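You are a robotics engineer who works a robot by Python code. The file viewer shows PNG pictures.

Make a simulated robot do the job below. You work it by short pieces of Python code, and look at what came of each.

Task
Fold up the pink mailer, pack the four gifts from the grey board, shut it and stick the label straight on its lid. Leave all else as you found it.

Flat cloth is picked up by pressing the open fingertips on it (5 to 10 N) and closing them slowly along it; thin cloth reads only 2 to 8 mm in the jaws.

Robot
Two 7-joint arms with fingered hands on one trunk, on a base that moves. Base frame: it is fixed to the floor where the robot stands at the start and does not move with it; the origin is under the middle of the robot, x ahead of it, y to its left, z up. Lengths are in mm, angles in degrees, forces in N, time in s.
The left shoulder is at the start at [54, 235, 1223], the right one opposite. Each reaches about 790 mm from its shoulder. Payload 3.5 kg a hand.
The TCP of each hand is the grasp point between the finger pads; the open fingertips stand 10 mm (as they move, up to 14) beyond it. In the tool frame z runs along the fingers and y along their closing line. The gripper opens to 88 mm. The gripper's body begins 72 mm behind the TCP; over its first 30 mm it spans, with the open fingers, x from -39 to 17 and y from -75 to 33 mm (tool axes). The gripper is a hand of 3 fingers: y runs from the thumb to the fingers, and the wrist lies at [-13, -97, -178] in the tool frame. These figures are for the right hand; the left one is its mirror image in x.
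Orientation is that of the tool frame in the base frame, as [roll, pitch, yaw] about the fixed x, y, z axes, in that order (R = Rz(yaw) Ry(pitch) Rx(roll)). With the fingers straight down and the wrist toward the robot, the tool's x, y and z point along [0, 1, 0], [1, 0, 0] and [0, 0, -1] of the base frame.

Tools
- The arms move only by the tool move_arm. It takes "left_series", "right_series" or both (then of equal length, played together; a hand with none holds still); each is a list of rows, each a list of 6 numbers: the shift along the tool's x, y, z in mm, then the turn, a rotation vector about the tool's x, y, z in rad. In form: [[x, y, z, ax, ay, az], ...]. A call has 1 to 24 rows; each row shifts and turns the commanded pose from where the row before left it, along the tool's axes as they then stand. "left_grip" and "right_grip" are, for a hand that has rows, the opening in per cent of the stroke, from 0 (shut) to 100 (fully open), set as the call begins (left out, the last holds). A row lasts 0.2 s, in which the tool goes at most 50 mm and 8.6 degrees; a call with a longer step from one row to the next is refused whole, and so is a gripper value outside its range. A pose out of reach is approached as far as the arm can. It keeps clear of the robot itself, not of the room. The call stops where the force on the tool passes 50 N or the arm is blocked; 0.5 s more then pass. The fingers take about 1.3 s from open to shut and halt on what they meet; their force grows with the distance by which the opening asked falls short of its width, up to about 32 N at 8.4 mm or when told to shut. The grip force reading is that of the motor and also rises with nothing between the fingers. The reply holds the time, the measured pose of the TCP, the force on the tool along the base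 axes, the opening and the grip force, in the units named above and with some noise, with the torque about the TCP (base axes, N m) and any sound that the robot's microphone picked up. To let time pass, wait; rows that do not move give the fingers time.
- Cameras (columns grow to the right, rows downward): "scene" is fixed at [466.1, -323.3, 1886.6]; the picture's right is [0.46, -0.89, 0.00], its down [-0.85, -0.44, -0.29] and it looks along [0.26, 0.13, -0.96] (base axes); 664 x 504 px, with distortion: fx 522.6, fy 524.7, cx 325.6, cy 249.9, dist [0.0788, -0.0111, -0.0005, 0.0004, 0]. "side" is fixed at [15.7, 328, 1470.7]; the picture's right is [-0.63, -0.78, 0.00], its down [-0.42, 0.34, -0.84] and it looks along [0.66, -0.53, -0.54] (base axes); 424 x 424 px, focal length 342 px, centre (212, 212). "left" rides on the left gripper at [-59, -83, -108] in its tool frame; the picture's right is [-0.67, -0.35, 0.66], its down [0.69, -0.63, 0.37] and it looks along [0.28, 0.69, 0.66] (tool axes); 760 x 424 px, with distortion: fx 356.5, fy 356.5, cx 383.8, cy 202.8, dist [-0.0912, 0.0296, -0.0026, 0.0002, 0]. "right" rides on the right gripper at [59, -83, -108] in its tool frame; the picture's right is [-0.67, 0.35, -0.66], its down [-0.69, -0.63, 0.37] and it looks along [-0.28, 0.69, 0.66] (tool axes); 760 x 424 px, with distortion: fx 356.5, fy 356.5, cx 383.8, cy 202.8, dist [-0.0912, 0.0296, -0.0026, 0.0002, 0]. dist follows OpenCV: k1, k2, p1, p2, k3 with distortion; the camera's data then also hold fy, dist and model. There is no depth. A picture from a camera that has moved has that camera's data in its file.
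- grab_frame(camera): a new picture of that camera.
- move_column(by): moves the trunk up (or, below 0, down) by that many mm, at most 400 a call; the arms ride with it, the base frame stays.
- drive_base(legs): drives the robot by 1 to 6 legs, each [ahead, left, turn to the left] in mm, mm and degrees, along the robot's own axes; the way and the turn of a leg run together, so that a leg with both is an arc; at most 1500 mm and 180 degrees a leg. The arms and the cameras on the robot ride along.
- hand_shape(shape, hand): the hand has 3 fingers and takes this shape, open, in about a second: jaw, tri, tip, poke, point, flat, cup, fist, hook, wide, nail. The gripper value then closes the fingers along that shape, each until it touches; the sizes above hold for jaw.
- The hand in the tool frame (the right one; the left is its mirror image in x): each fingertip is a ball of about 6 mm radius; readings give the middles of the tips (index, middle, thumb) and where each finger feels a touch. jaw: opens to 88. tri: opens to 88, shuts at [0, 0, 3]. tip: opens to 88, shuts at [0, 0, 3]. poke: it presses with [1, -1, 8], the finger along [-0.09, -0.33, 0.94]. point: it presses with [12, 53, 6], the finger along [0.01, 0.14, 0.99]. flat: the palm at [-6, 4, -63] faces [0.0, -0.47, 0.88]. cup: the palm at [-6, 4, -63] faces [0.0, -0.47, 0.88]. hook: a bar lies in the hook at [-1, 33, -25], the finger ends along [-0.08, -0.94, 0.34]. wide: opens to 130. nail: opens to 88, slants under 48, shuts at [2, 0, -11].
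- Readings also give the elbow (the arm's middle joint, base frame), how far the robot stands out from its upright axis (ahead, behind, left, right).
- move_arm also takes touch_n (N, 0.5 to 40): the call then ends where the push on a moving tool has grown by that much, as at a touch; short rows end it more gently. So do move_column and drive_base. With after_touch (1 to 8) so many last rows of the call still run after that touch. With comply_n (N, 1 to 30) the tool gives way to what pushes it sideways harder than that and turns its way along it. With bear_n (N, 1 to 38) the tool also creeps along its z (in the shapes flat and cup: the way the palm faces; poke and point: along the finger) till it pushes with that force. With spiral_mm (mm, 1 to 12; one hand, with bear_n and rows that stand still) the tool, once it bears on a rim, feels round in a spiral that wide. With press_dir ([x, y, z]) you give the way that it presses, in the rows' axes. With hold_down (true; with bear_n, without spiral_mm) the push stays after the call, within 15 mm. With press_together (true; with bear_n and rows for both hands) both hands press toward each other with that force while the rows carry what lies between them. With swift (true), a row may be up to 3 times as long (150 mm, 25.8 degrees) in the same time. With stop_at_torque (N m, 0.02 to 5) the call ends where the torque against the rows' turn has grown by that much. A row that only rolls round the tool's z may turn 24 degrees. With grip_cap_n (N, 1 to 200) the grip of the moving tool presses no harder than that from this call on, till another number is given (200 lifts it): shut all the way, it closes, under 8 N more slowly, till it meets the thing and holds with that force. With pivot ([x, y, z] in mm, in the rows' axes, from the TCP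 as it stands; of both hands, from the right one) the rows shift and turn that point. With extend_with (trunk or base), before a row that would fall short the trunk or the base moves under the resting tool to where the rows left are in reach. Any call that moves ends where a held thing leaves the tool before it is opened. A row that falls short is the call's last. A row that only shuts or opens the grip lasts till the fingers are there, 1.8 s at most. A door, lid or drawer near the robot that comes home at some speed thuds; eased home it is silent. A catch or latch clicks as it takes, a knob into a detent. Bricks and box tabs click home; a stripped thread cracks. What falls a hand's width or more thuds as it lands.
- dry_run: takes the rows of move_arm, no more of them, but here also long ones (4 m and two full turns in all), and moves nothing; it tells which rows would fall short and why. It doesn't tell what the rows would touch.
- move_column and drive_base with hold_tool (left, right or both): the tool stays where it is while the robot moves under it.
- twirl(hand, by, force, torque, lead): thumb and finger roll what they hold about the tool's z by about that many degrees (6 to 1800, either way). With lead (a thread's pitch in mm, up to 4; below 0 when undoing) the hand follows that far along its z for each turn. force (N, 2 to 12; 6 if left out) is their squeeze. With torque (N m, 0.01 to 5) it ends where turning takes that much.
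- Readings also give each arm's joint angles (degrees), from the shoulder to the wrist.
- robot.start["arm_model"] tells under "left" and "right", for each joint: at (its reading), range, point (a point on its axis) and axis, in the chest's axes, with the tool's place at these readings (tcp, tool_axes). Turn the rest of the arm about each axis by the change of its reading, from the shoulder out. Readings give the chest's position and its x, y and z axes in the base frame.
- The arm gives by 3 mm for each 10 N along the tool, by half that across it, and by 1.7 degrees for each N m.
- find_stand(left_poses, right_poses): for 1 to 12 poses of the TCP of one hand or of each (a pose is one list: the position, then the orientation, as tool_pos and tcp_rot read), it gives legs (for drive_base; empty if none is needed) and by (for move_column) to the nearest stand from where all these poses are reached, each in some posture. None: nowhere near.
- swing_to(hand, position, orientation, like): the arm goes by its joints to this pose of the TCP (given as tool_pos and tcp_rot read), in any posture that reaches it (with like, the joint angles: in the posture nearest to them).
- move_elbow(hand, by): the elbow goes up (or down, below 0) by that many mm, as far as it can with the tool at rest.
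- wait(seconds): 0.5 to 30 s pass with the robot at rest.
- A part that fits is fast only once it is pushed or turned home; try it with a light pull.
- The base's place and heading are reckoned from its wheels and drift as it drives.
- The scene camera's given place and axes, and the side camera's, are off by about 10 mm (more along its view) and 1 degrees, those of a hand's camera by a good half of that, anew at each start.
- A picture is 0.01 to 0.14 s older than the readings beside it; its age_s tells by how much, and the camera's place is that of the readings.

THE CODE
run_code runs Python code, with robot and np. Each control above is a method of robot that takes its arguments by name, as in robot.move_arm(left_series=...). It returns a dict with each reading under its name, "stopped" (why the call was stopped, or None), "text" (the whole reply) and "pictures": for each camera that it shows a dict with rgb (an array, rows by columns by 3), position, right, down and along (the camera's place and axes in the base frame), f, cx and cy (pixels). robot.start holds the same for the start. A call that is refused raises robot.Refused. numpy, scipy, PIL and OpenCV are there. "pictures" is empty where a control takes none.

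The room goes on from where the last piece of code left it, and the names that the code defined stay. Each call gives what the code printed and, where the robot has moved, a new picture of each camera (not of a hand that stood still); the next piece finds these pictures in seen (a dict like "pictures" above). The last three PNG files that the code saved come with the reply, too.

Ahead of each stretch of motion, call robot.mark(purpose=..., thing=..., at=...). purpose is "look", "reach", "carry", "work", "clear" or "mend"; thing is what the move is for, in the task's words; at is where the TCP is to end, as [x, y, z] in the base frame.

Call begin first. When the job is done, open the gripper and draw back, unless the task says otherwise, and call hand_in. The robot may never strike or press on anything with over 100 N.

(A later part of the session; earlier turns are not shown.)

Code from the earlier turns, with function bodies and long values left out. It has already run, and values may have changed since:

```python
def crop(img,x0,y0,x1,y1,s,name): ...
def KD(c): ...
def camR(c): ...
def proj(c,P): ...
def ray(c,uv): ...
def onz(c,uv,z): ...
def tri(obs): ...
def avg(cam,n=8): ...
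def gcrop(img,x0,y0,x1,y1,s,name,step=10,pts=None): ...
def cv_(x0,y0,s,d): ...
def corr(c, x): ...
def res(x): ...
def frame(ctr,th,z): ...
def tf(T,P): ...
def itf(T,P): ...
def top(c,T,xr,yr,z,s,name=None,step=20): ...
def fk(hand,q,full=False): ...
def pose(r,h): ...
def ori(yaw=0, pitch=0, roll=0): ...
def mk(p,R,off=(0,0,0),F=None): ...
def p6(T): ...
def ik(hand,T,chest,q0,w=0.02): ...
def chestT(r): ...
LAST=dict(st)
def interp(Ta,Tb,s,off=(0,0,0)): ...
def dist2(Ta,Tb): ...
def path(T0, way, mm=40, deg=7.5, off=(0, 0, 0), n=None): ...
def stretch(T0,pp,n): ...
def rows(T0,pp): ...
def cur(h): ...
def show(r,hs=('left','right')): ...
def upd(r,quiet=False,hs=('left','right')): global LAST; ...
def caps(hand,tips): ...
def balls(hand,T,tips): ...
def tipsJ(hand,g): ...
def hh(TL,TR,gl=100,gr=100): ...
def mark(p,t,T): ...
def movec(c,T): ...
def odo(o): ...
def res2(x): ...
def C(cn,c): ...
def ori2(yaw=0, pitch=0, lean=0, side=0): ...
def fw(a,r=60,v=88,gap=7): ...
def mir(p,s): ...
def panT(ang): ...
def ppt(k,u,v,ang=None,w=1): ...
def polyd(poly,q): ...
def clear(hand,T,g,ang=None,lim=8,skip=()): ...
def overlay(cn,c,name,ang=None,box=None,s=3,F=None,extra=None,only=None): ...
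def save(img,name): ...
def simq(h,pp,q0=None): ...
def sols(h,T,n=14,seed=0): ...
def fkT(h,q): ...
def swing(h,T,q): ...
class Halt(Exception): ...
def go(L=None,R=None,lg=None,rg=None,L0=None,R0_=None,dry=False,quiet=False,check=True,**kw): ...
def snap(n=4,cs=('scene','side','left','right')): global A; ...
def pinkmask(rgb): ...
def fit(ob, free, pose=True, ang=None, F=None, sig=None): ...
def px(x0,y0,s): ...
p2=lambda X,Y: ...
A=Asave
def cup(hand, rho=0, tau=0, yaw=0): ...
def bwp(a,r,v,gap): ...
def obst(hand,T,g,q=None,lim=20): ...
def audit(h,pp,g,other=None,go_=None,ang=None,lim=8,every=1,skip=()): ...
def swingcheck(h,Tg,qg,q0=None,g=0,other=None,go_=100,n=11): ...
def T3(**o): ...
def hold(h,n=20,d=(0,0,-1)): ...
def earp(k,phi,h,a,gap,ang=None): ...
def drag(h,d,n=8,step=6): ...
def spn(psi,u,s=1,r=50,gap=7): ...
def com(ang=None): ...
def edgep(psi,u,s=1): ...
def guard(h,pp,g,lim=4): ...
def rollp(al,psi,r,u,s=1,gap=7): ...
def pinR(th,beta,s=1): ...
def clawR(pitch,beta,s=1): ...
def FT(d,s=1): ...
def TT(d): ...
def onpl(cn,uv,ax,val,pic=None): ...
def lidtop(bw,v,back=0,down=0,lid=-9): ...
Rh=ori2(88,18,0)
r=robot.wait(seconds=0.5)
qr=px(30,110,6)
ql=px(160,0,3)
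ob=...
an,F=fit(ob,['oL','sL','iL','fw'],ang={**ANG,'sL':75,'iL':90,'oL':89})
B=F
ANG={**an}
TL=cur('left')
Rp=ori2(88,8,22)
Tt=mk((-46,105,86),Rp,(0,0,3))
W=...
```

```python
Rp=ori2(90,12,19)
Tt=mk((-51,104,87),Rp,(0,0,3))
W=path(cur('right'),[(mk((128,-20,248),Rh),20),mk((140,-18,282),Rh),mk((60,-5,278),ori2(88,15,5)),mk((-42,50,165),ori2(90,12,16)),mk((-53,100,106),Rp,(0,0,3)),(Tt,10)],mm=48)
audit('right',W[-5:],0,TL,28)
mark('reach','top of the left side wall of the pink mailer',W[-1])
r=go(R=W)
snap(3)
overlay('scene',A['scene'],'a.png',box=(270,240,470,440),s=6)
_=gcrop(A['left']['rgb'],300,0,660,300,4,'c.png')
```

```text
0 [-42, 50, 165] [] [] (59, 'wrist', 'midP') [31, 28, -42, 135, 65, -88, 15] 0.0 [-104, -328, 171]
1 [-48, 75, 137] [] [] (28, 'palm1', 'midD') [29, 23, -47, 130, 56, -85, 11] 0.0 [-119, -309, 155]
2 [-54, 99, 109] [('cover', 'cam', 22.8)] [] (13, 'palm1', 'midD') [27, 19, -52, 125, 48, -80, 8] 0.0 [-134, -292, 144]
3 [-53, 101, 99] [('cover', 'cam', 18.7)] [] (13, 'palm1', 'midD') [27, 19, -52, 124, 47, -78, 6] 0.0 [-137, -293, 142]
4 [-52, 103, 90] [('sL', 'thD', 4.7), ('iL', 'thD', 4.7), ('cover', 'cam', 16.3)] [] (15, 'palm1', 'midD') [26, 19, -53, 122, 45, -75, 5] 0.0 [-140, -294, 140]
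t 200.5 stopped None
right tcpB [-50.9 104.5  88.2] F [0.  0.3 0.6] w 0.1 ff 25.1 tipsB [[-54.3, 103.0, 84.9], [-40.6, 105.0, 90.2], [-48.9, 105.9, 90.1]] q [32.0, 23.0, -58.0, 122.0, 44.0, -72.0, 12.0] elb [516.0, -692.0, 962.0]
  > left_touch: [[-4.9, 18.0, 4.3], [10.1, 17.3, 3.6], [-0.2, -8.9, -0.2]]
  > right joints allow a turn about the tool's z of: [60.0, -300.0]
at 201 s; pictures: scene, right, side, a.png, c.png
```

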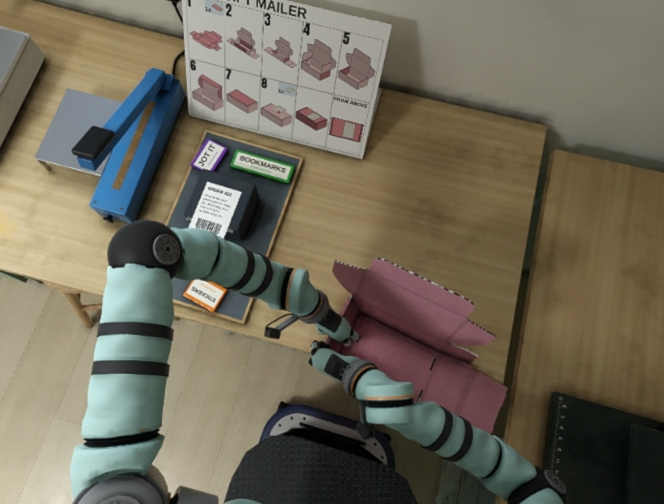

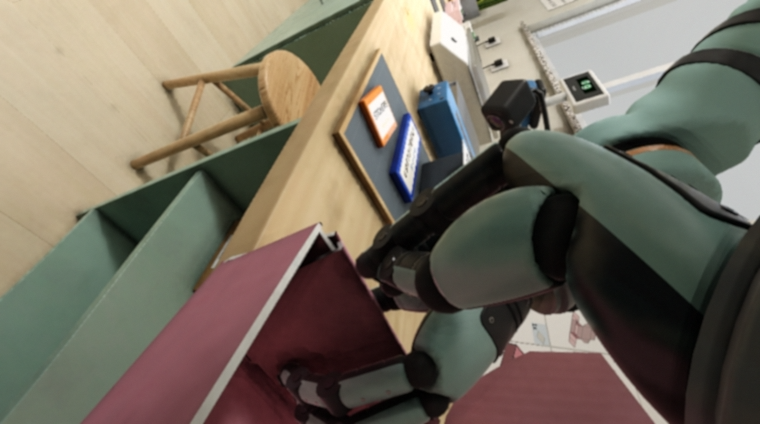

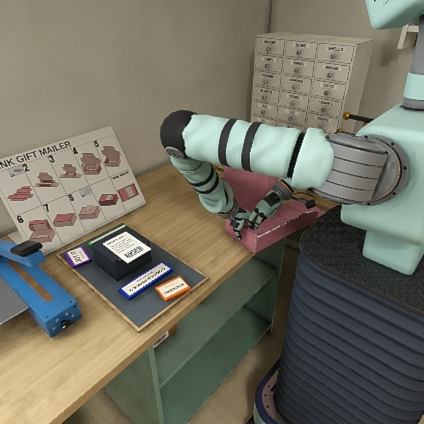

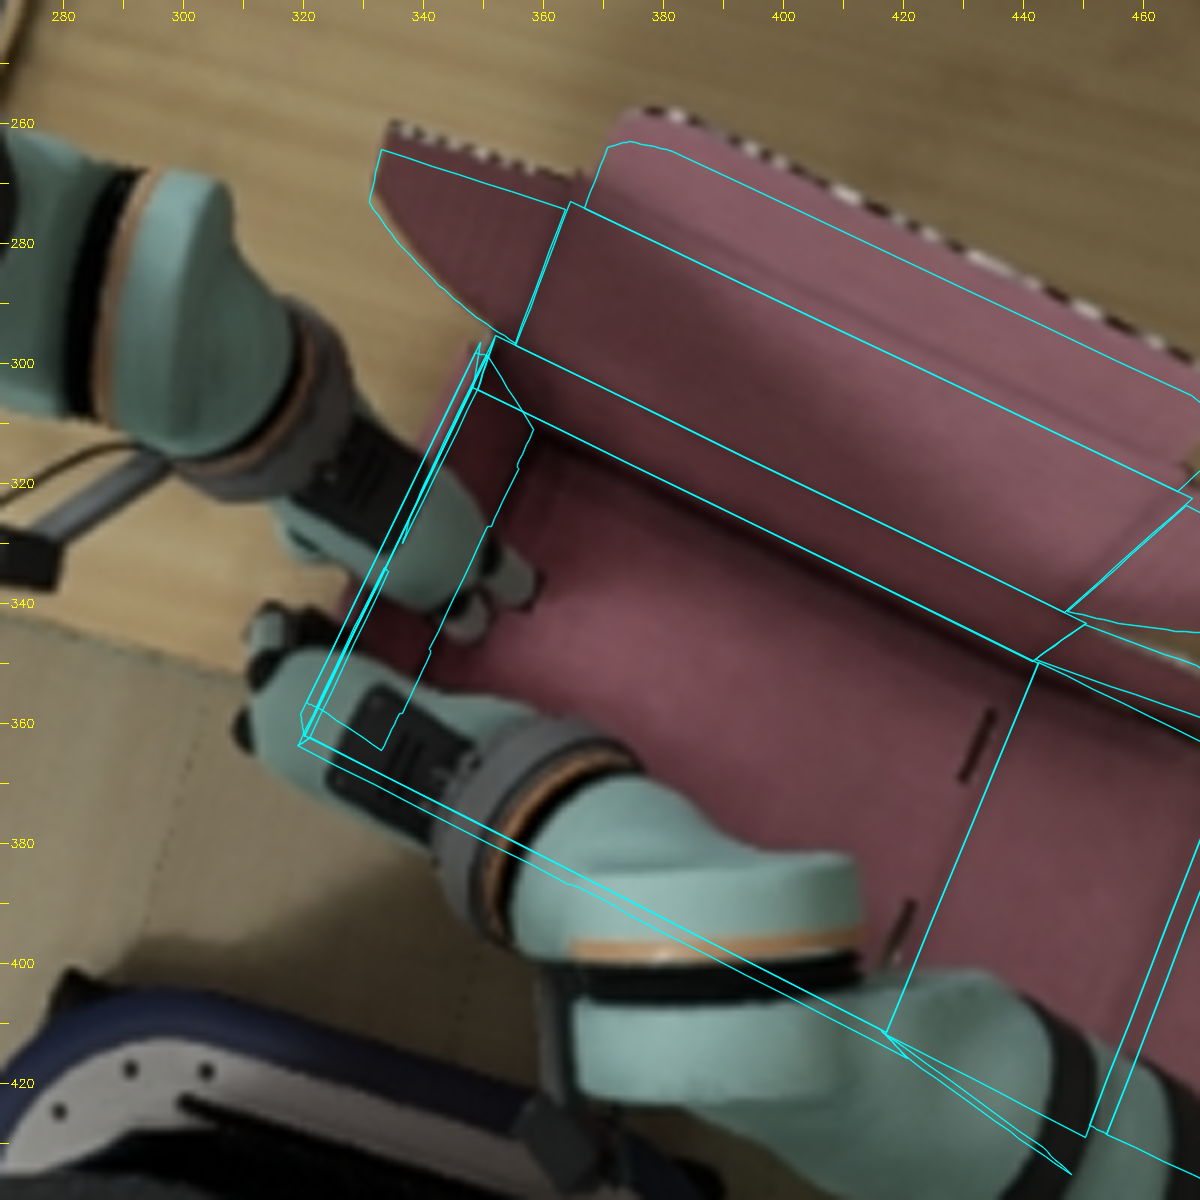

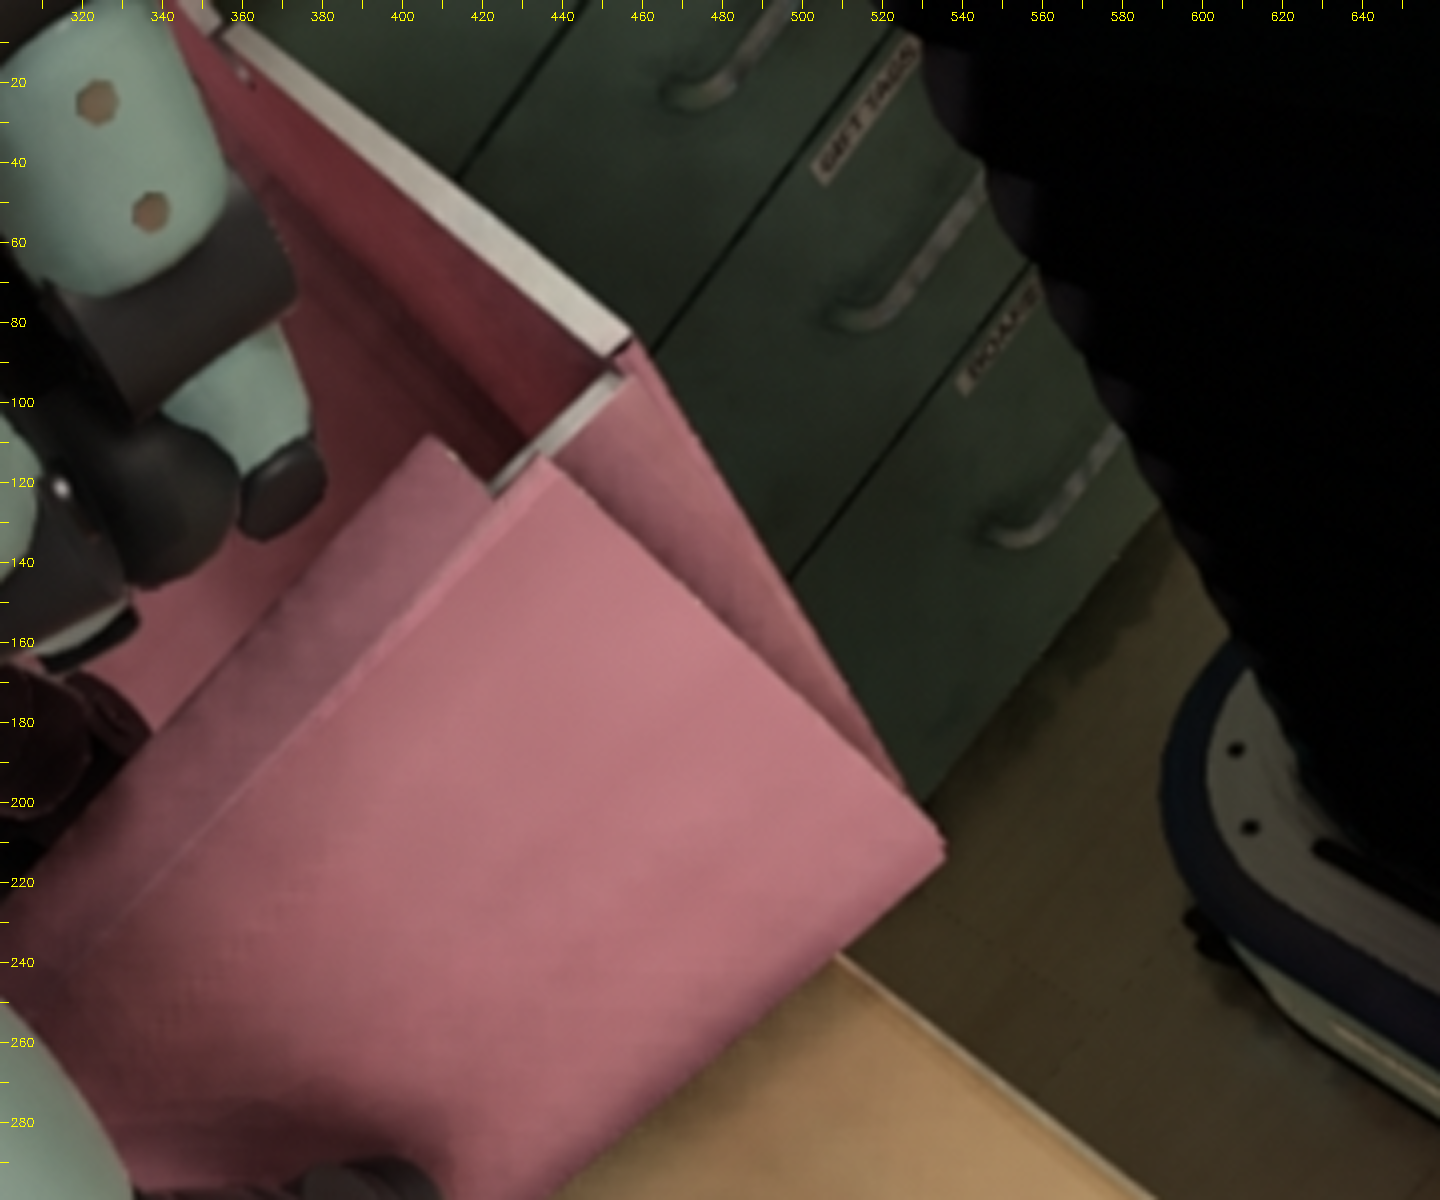

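```python
def snd(r): print('SOUND:',[l for l in r['text'].split('\n') if any(w in l.lower() for w in ('sound','click','heard','thud','microphone'))])
T=cur('right'); T2=T.copy(); T2[:3,3]+=B[:3,:3]@np.array([3,2.5,-2.])
pd=[float(v) for v in T[:3,:3].T@np.array([0,0,-1.])]
mark('work','top of the left side wall of the pink mailer',T2)
r=go(R=[T2]*4,bear_n=22,hold_down=True,press_dir=pd); snd(r)
print([l for l in r['text'].split('\n') if l.startswith('left_gr') or l.startswith('left_fin') or l.startswith('left_cont')])
snap(3)
gcrop(A['right']['rgb'],180,180,460,424,5,'a.png')
_=gcrop(A['left']['rgb'],300,0,660,300,4,'c.png')
```

```text
t 201.8 stopped None
right tcpB [-51.3 106.3  83.3] F [-0.8 -0.4 21.1] w 0.1 ff 5.1 tipsB [[-55.6, 103.5, 80.2], [-40.8, 105.4, 83.4], [-49.5, 105.6, 83.1]] q [32.0, 23.0, -58.0, 121.0, 43.0, -70.0, 11.0] elb [513.0, -691.0, 958.0]
  > left_mean force: [1.3, 1.19, 0.52]
  > left_touch: [[-4.8, 17.0, 4.5], [10.2, 17.5, 4.0], [0.4, -9.2, 0.5]]
  > right_mean force: [-0.84, -1.29, 19.93]
  > right_still pressing with: 22
  > right_touch: [[5.8, -2.1, 4.5], -, -]
  > right joints allow a turn about the tool's z of: [60.0, -160.0]
SOUND: []
['left_contact_force: [1.2, 0.4, 0.9]', 'left_gripper_width: 24.8', 'left_finger_force: 22.5', 'left_fingertips: [[-5.7, 19.5, 3.0], [9.2, 20.8, 2.9], [0.4, -12.8, 0.7]]']
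at 203 s; pictures: scene, right, side, a.png, c.png
```

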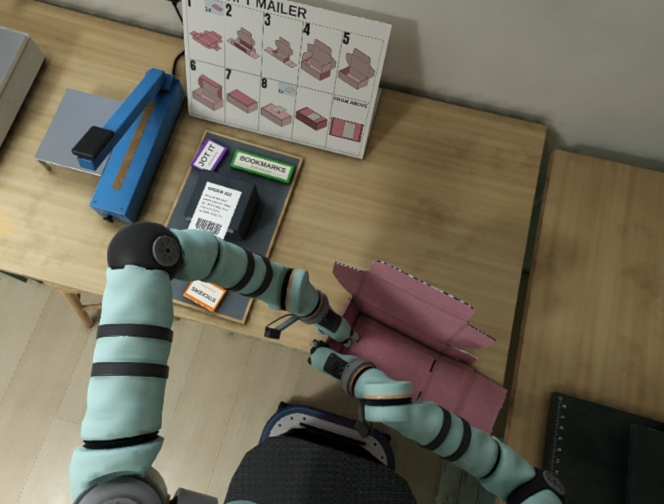

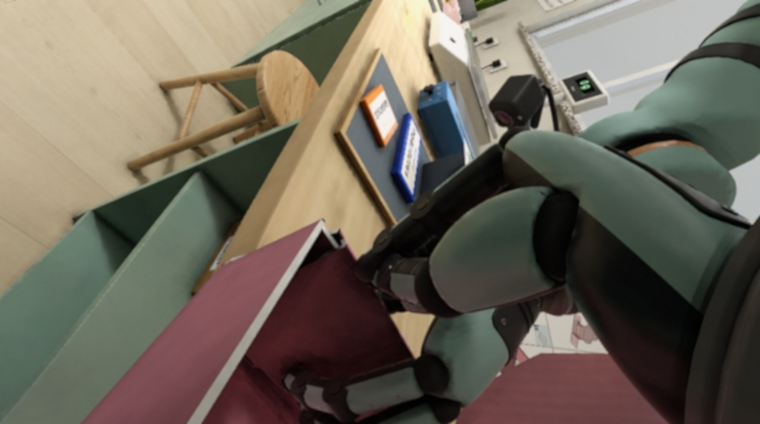

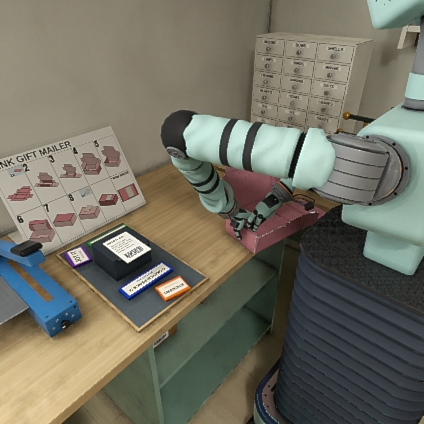

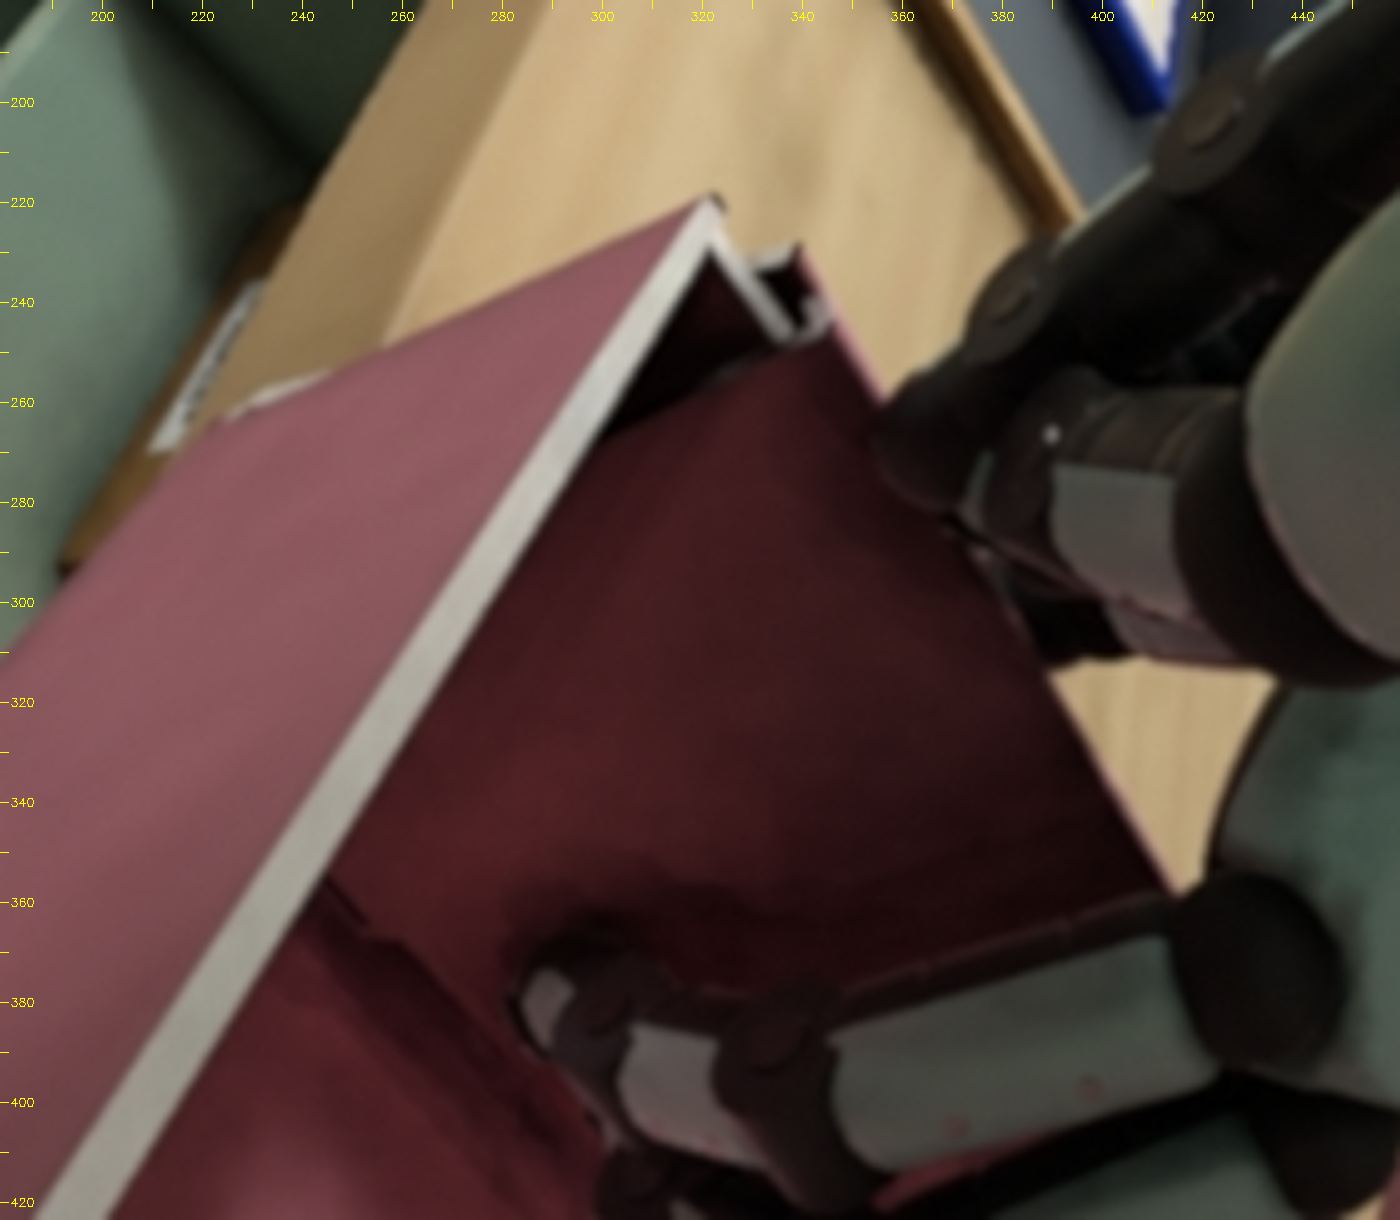

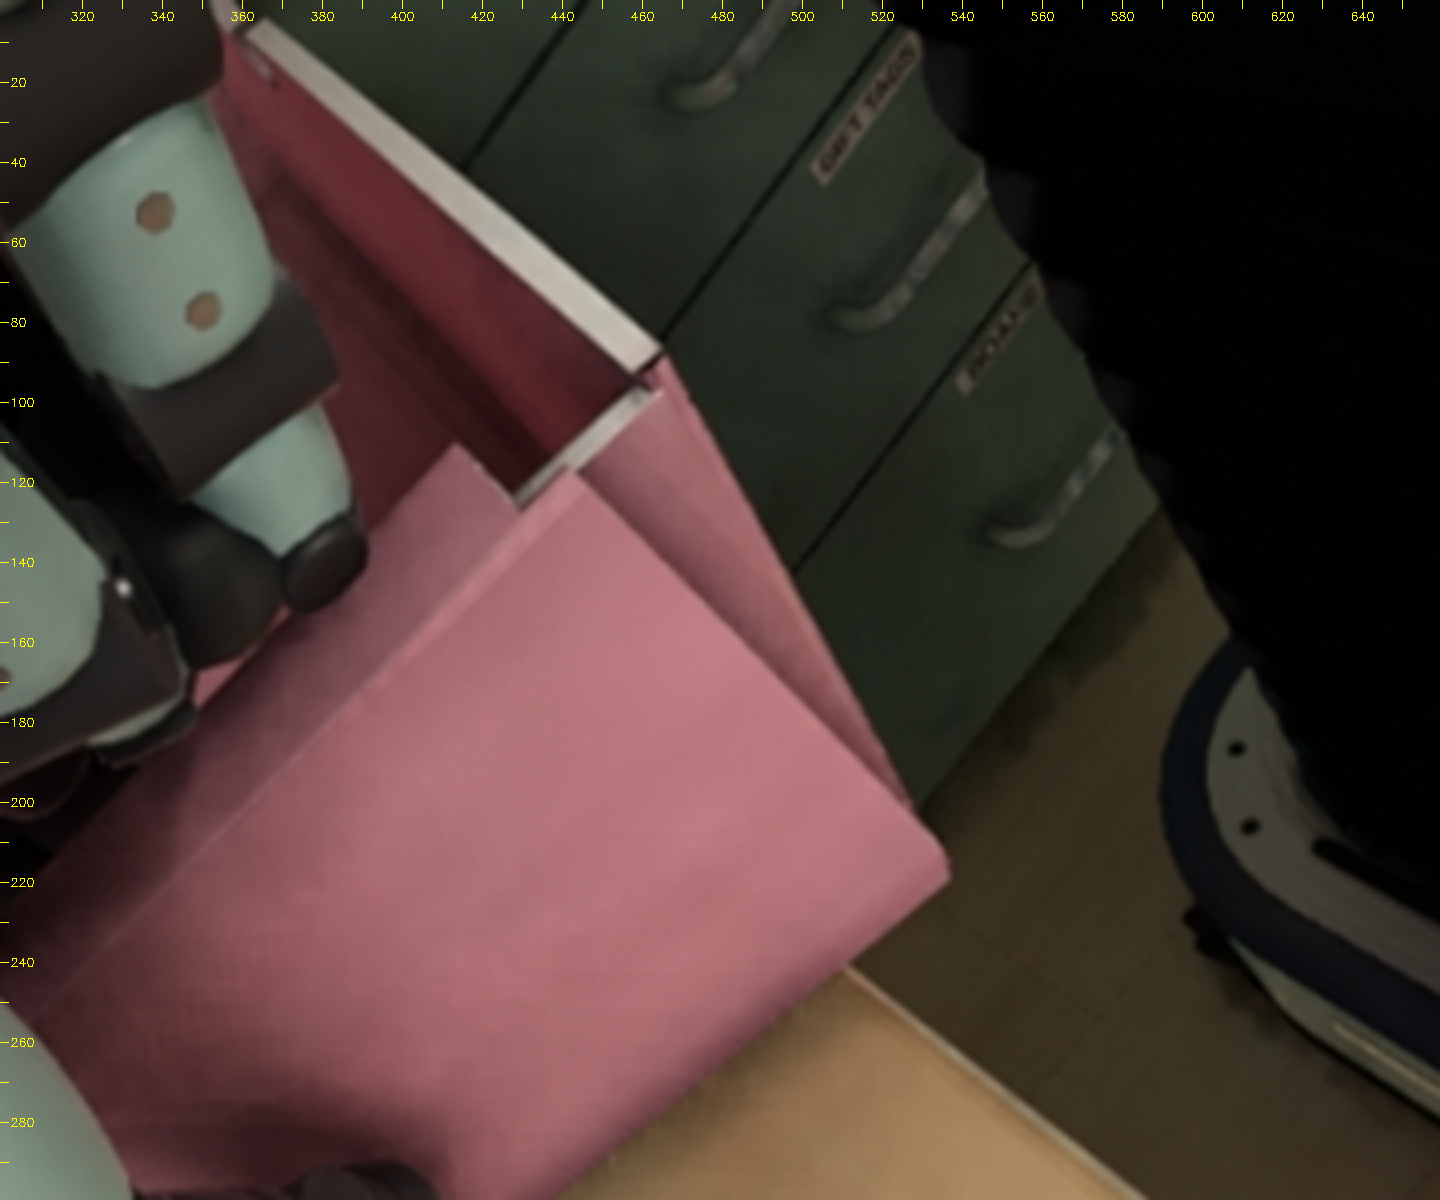

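```python
def st(r):
    print('L w',r['left_gripper_width'],'ff',r['left_finger_force'],'F',r['left_contact_force'],'| R tcp',np.round(itf(B,np.array(r['right_tool_pos'])),1),'F',r['right_contact_force'],'w',r['right_gripper_width'],'ff',r['right_finger_force'],r['stopped']); snd(r)
mark('work','left inner wall of the pink mailer',cur('left'))
r=robot.move_arm(left_series=[[0]*6]*4,left_grip=0,grip_cap_n=4); upd(r,True); st(r)
snap(2,('left','right'))
gcrop(A['left']['rgb'],300,0,660,300,4,'b.png')
r=robot.move_arm(left_series=[[0]*6]*4,left_grip=0,grip_cap_n=28); upd(r,True); st(r)
snap(3)
gcrop(A['right']['rgb'],180,180,460,424,5,'a.png')
_=gcrop(A['left']['rgb'],300,0,660,300,4,'c.png')
```

```text
L w 27.9 ff 4.7 F [-0.2, -0.9, 0.7] | R tcp [-51.  106.2  83.3] F [0.3, -0.7, 20.4] w 0.1 ff 4.8 None
SOUND: []
L w 19.7 ff 28.0 F [0.6, 1.2, -0.7] | R tcp [-51.4 106.4  83.2] F [-1.1, -1.7, 20.1] w 0.1 ff 5.2 None
SOUND: []
at 207 s; pictures: scene, left, side, b.png, a.png, c.png
```

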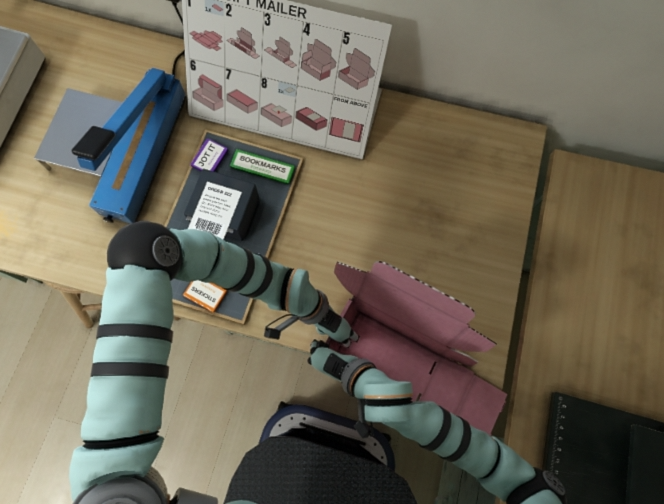

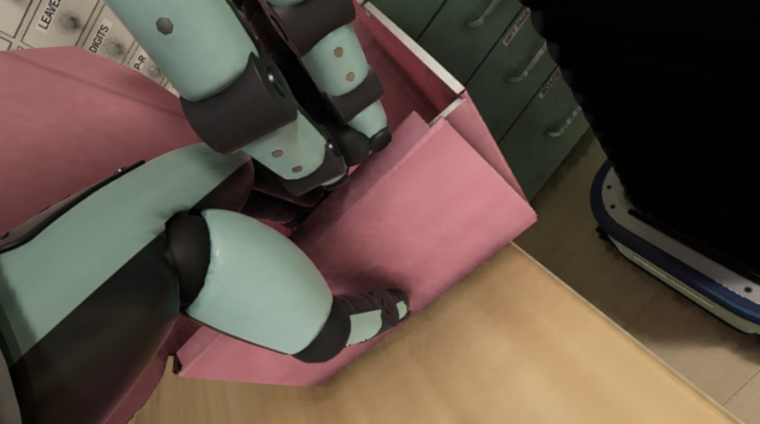

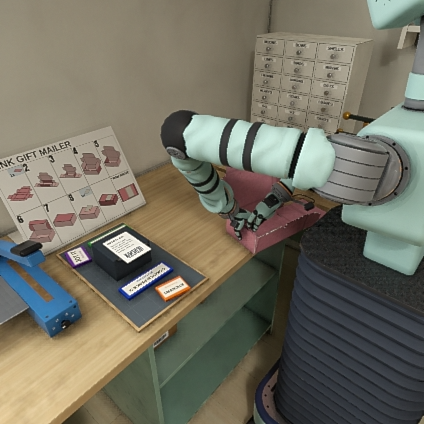

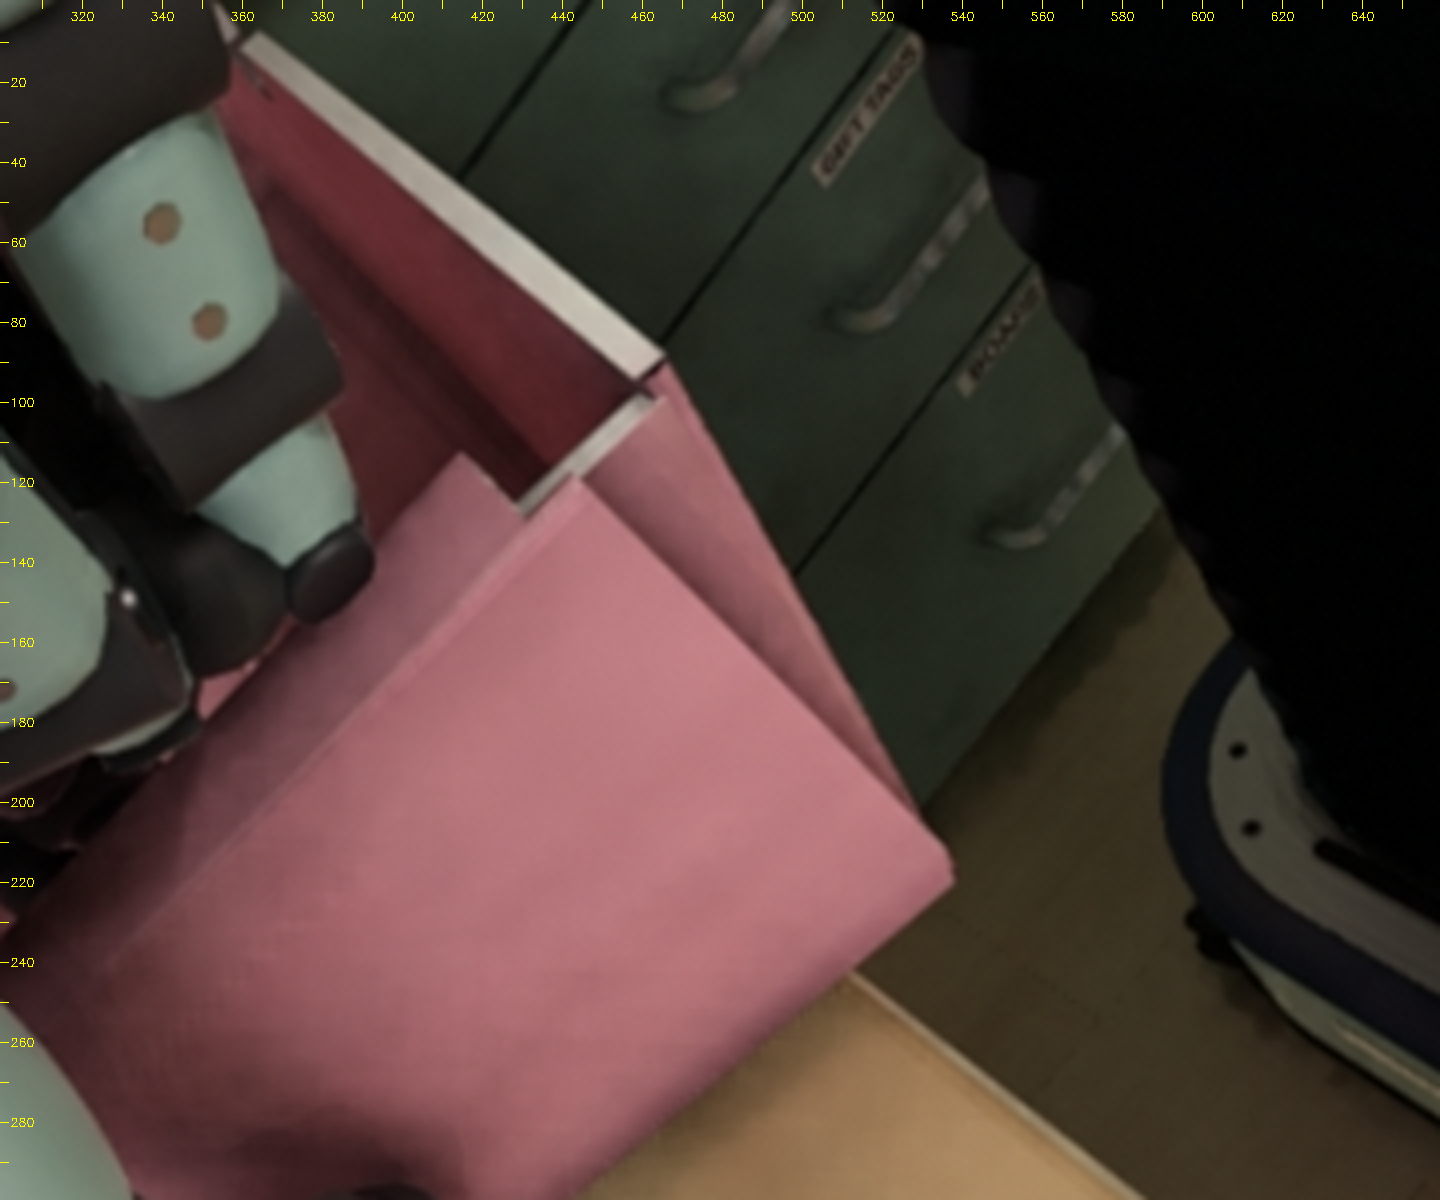

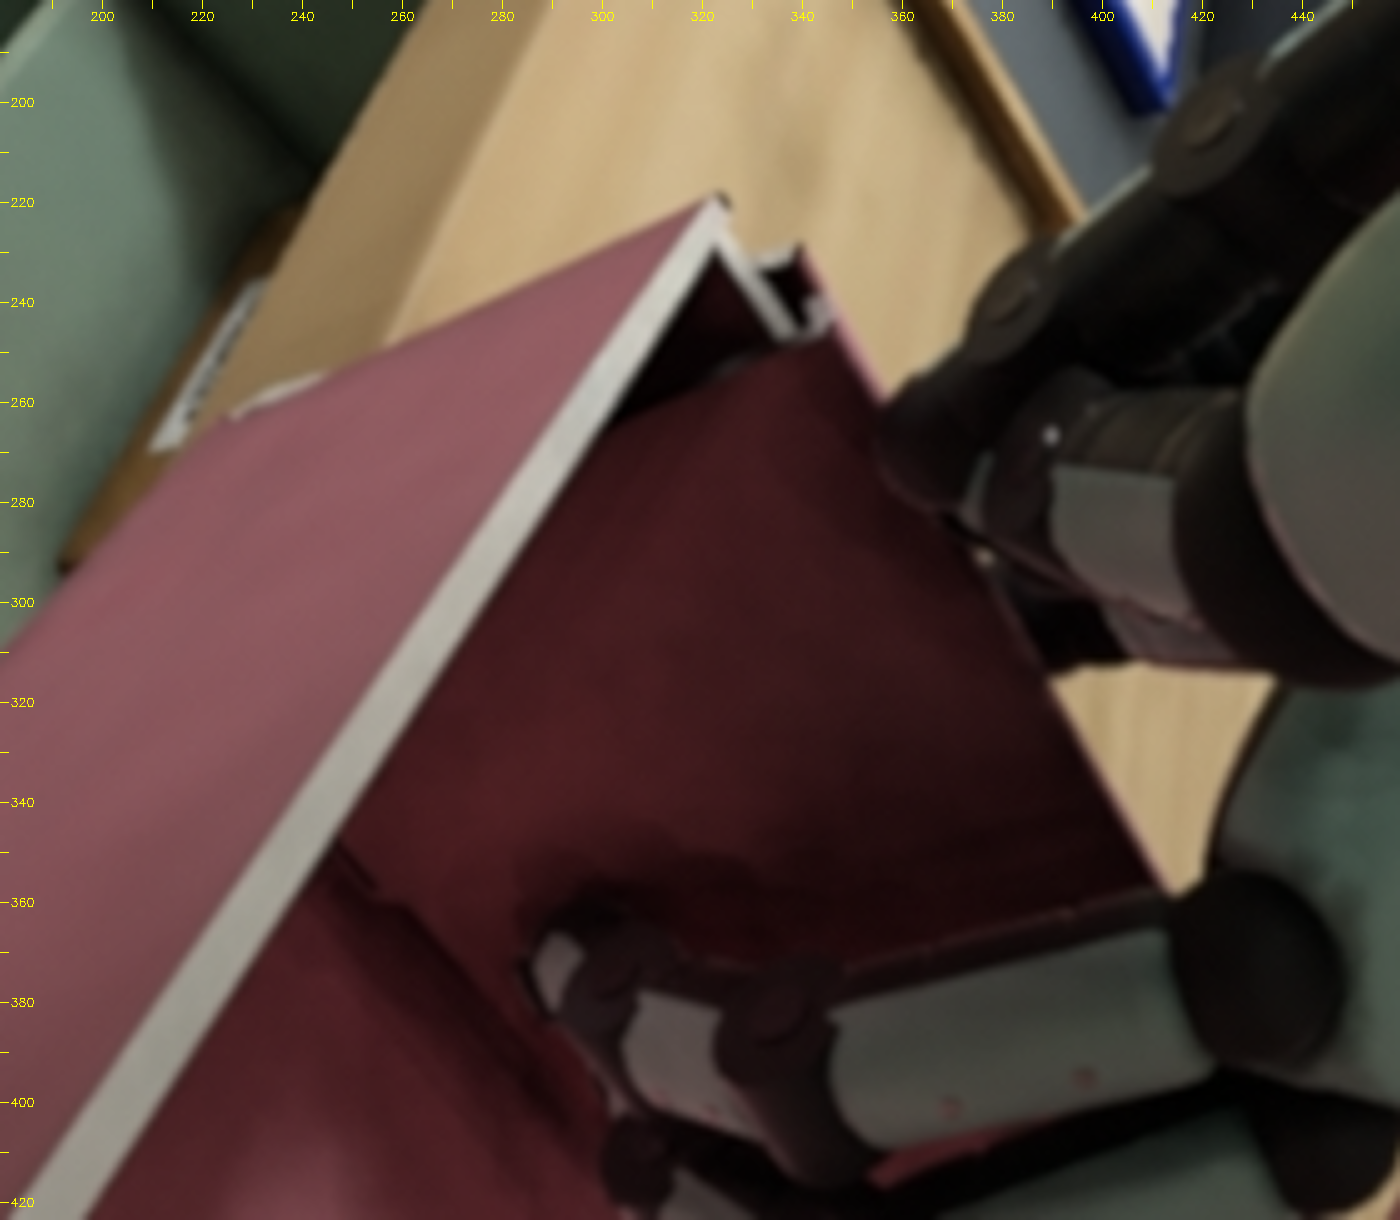

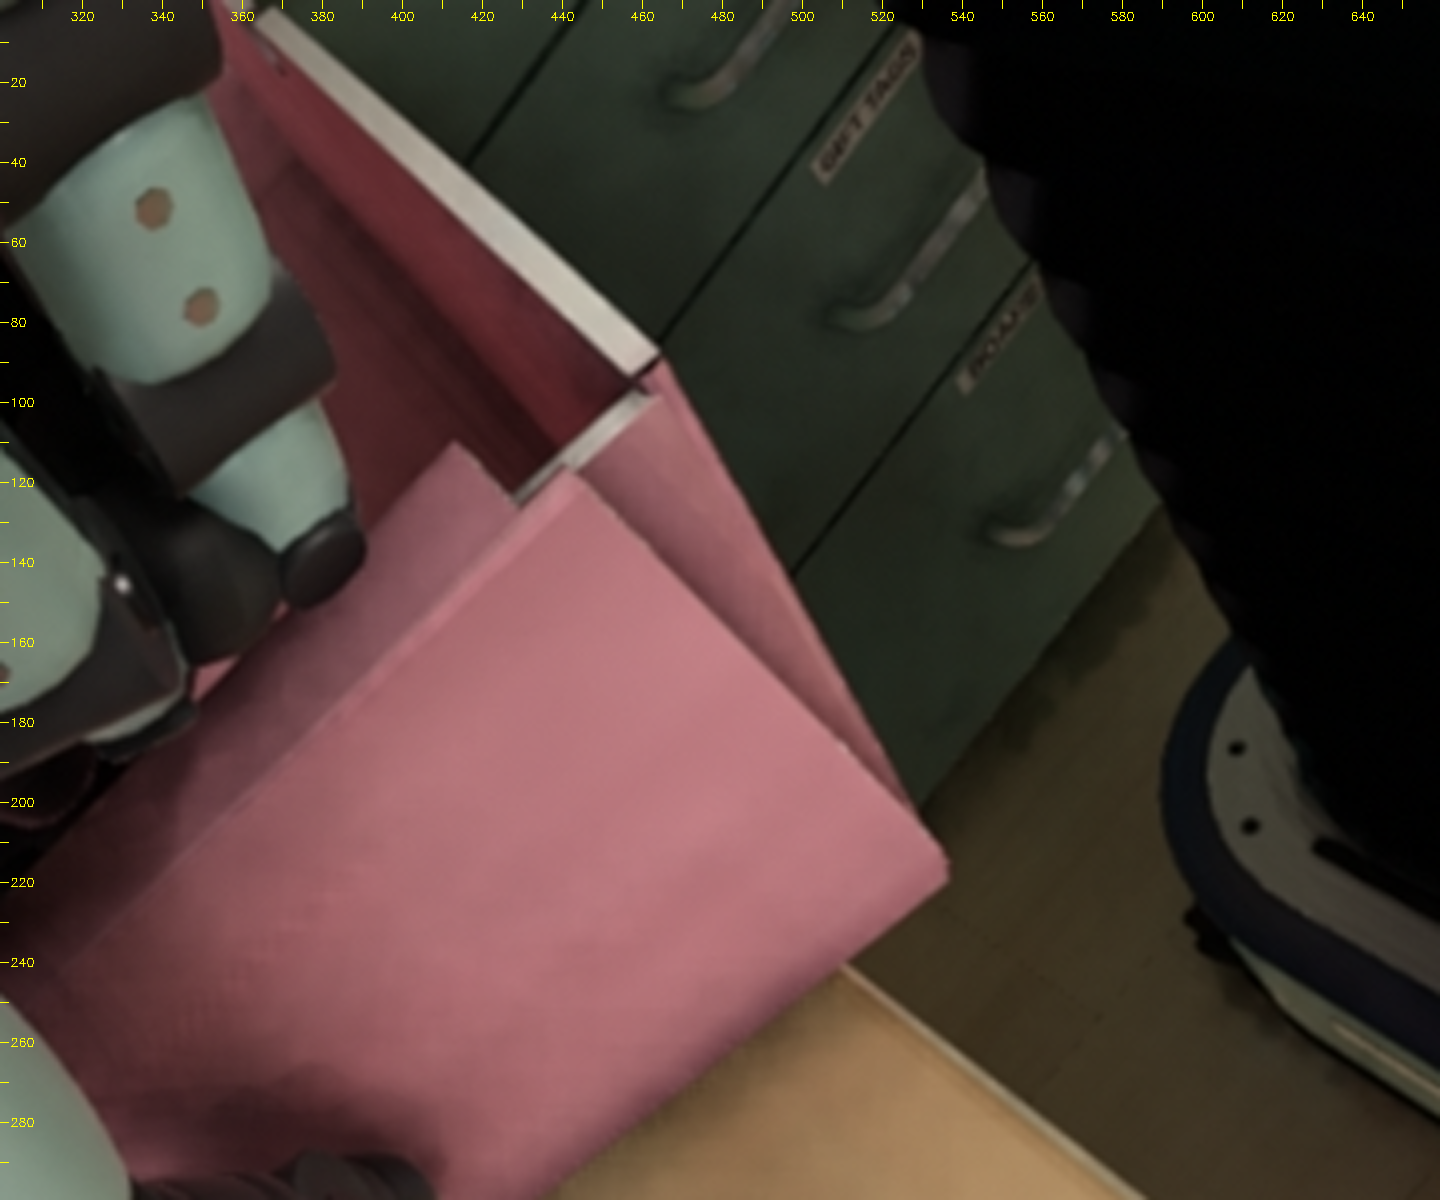

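```python
snap(8,('left','right','scene'))
im=A['right']['rgb'].astype(float); im=np.clip((im/255)**0.6*255,0,255).astype(np.uint8)
gcrop(im,200,320,330,424,10,'a.png')
gcrop(im,290,205,370,285,14,'b.png')
_=overlay('right',A['right'],'c.png',box=(180,180,460,424),s=5,only=('floor','oL','sL','iL','eFL','fw'),ang={**ANG,'sL':60,'iL':108})
print(np.round(itf(B,C('right',A['right'])['position'])))
for k in ('left','right'): print(np.round(itf(B,tf(cur(k),np.array(LAST[k+'_fingertips']))),1))
```

```text
[-136.    2.  147.]
[[-14.9  86.1  24.7]
 [  1.7  85.5  24.2]
 [ -8.  114.9  26.2]]
[[-56.  102.4  79.3]
 [-40.9 105.5  83.3]
 [-49.6 105.7  83. ]]
at 212 s; pictures: a.png, b.png, c.png
```

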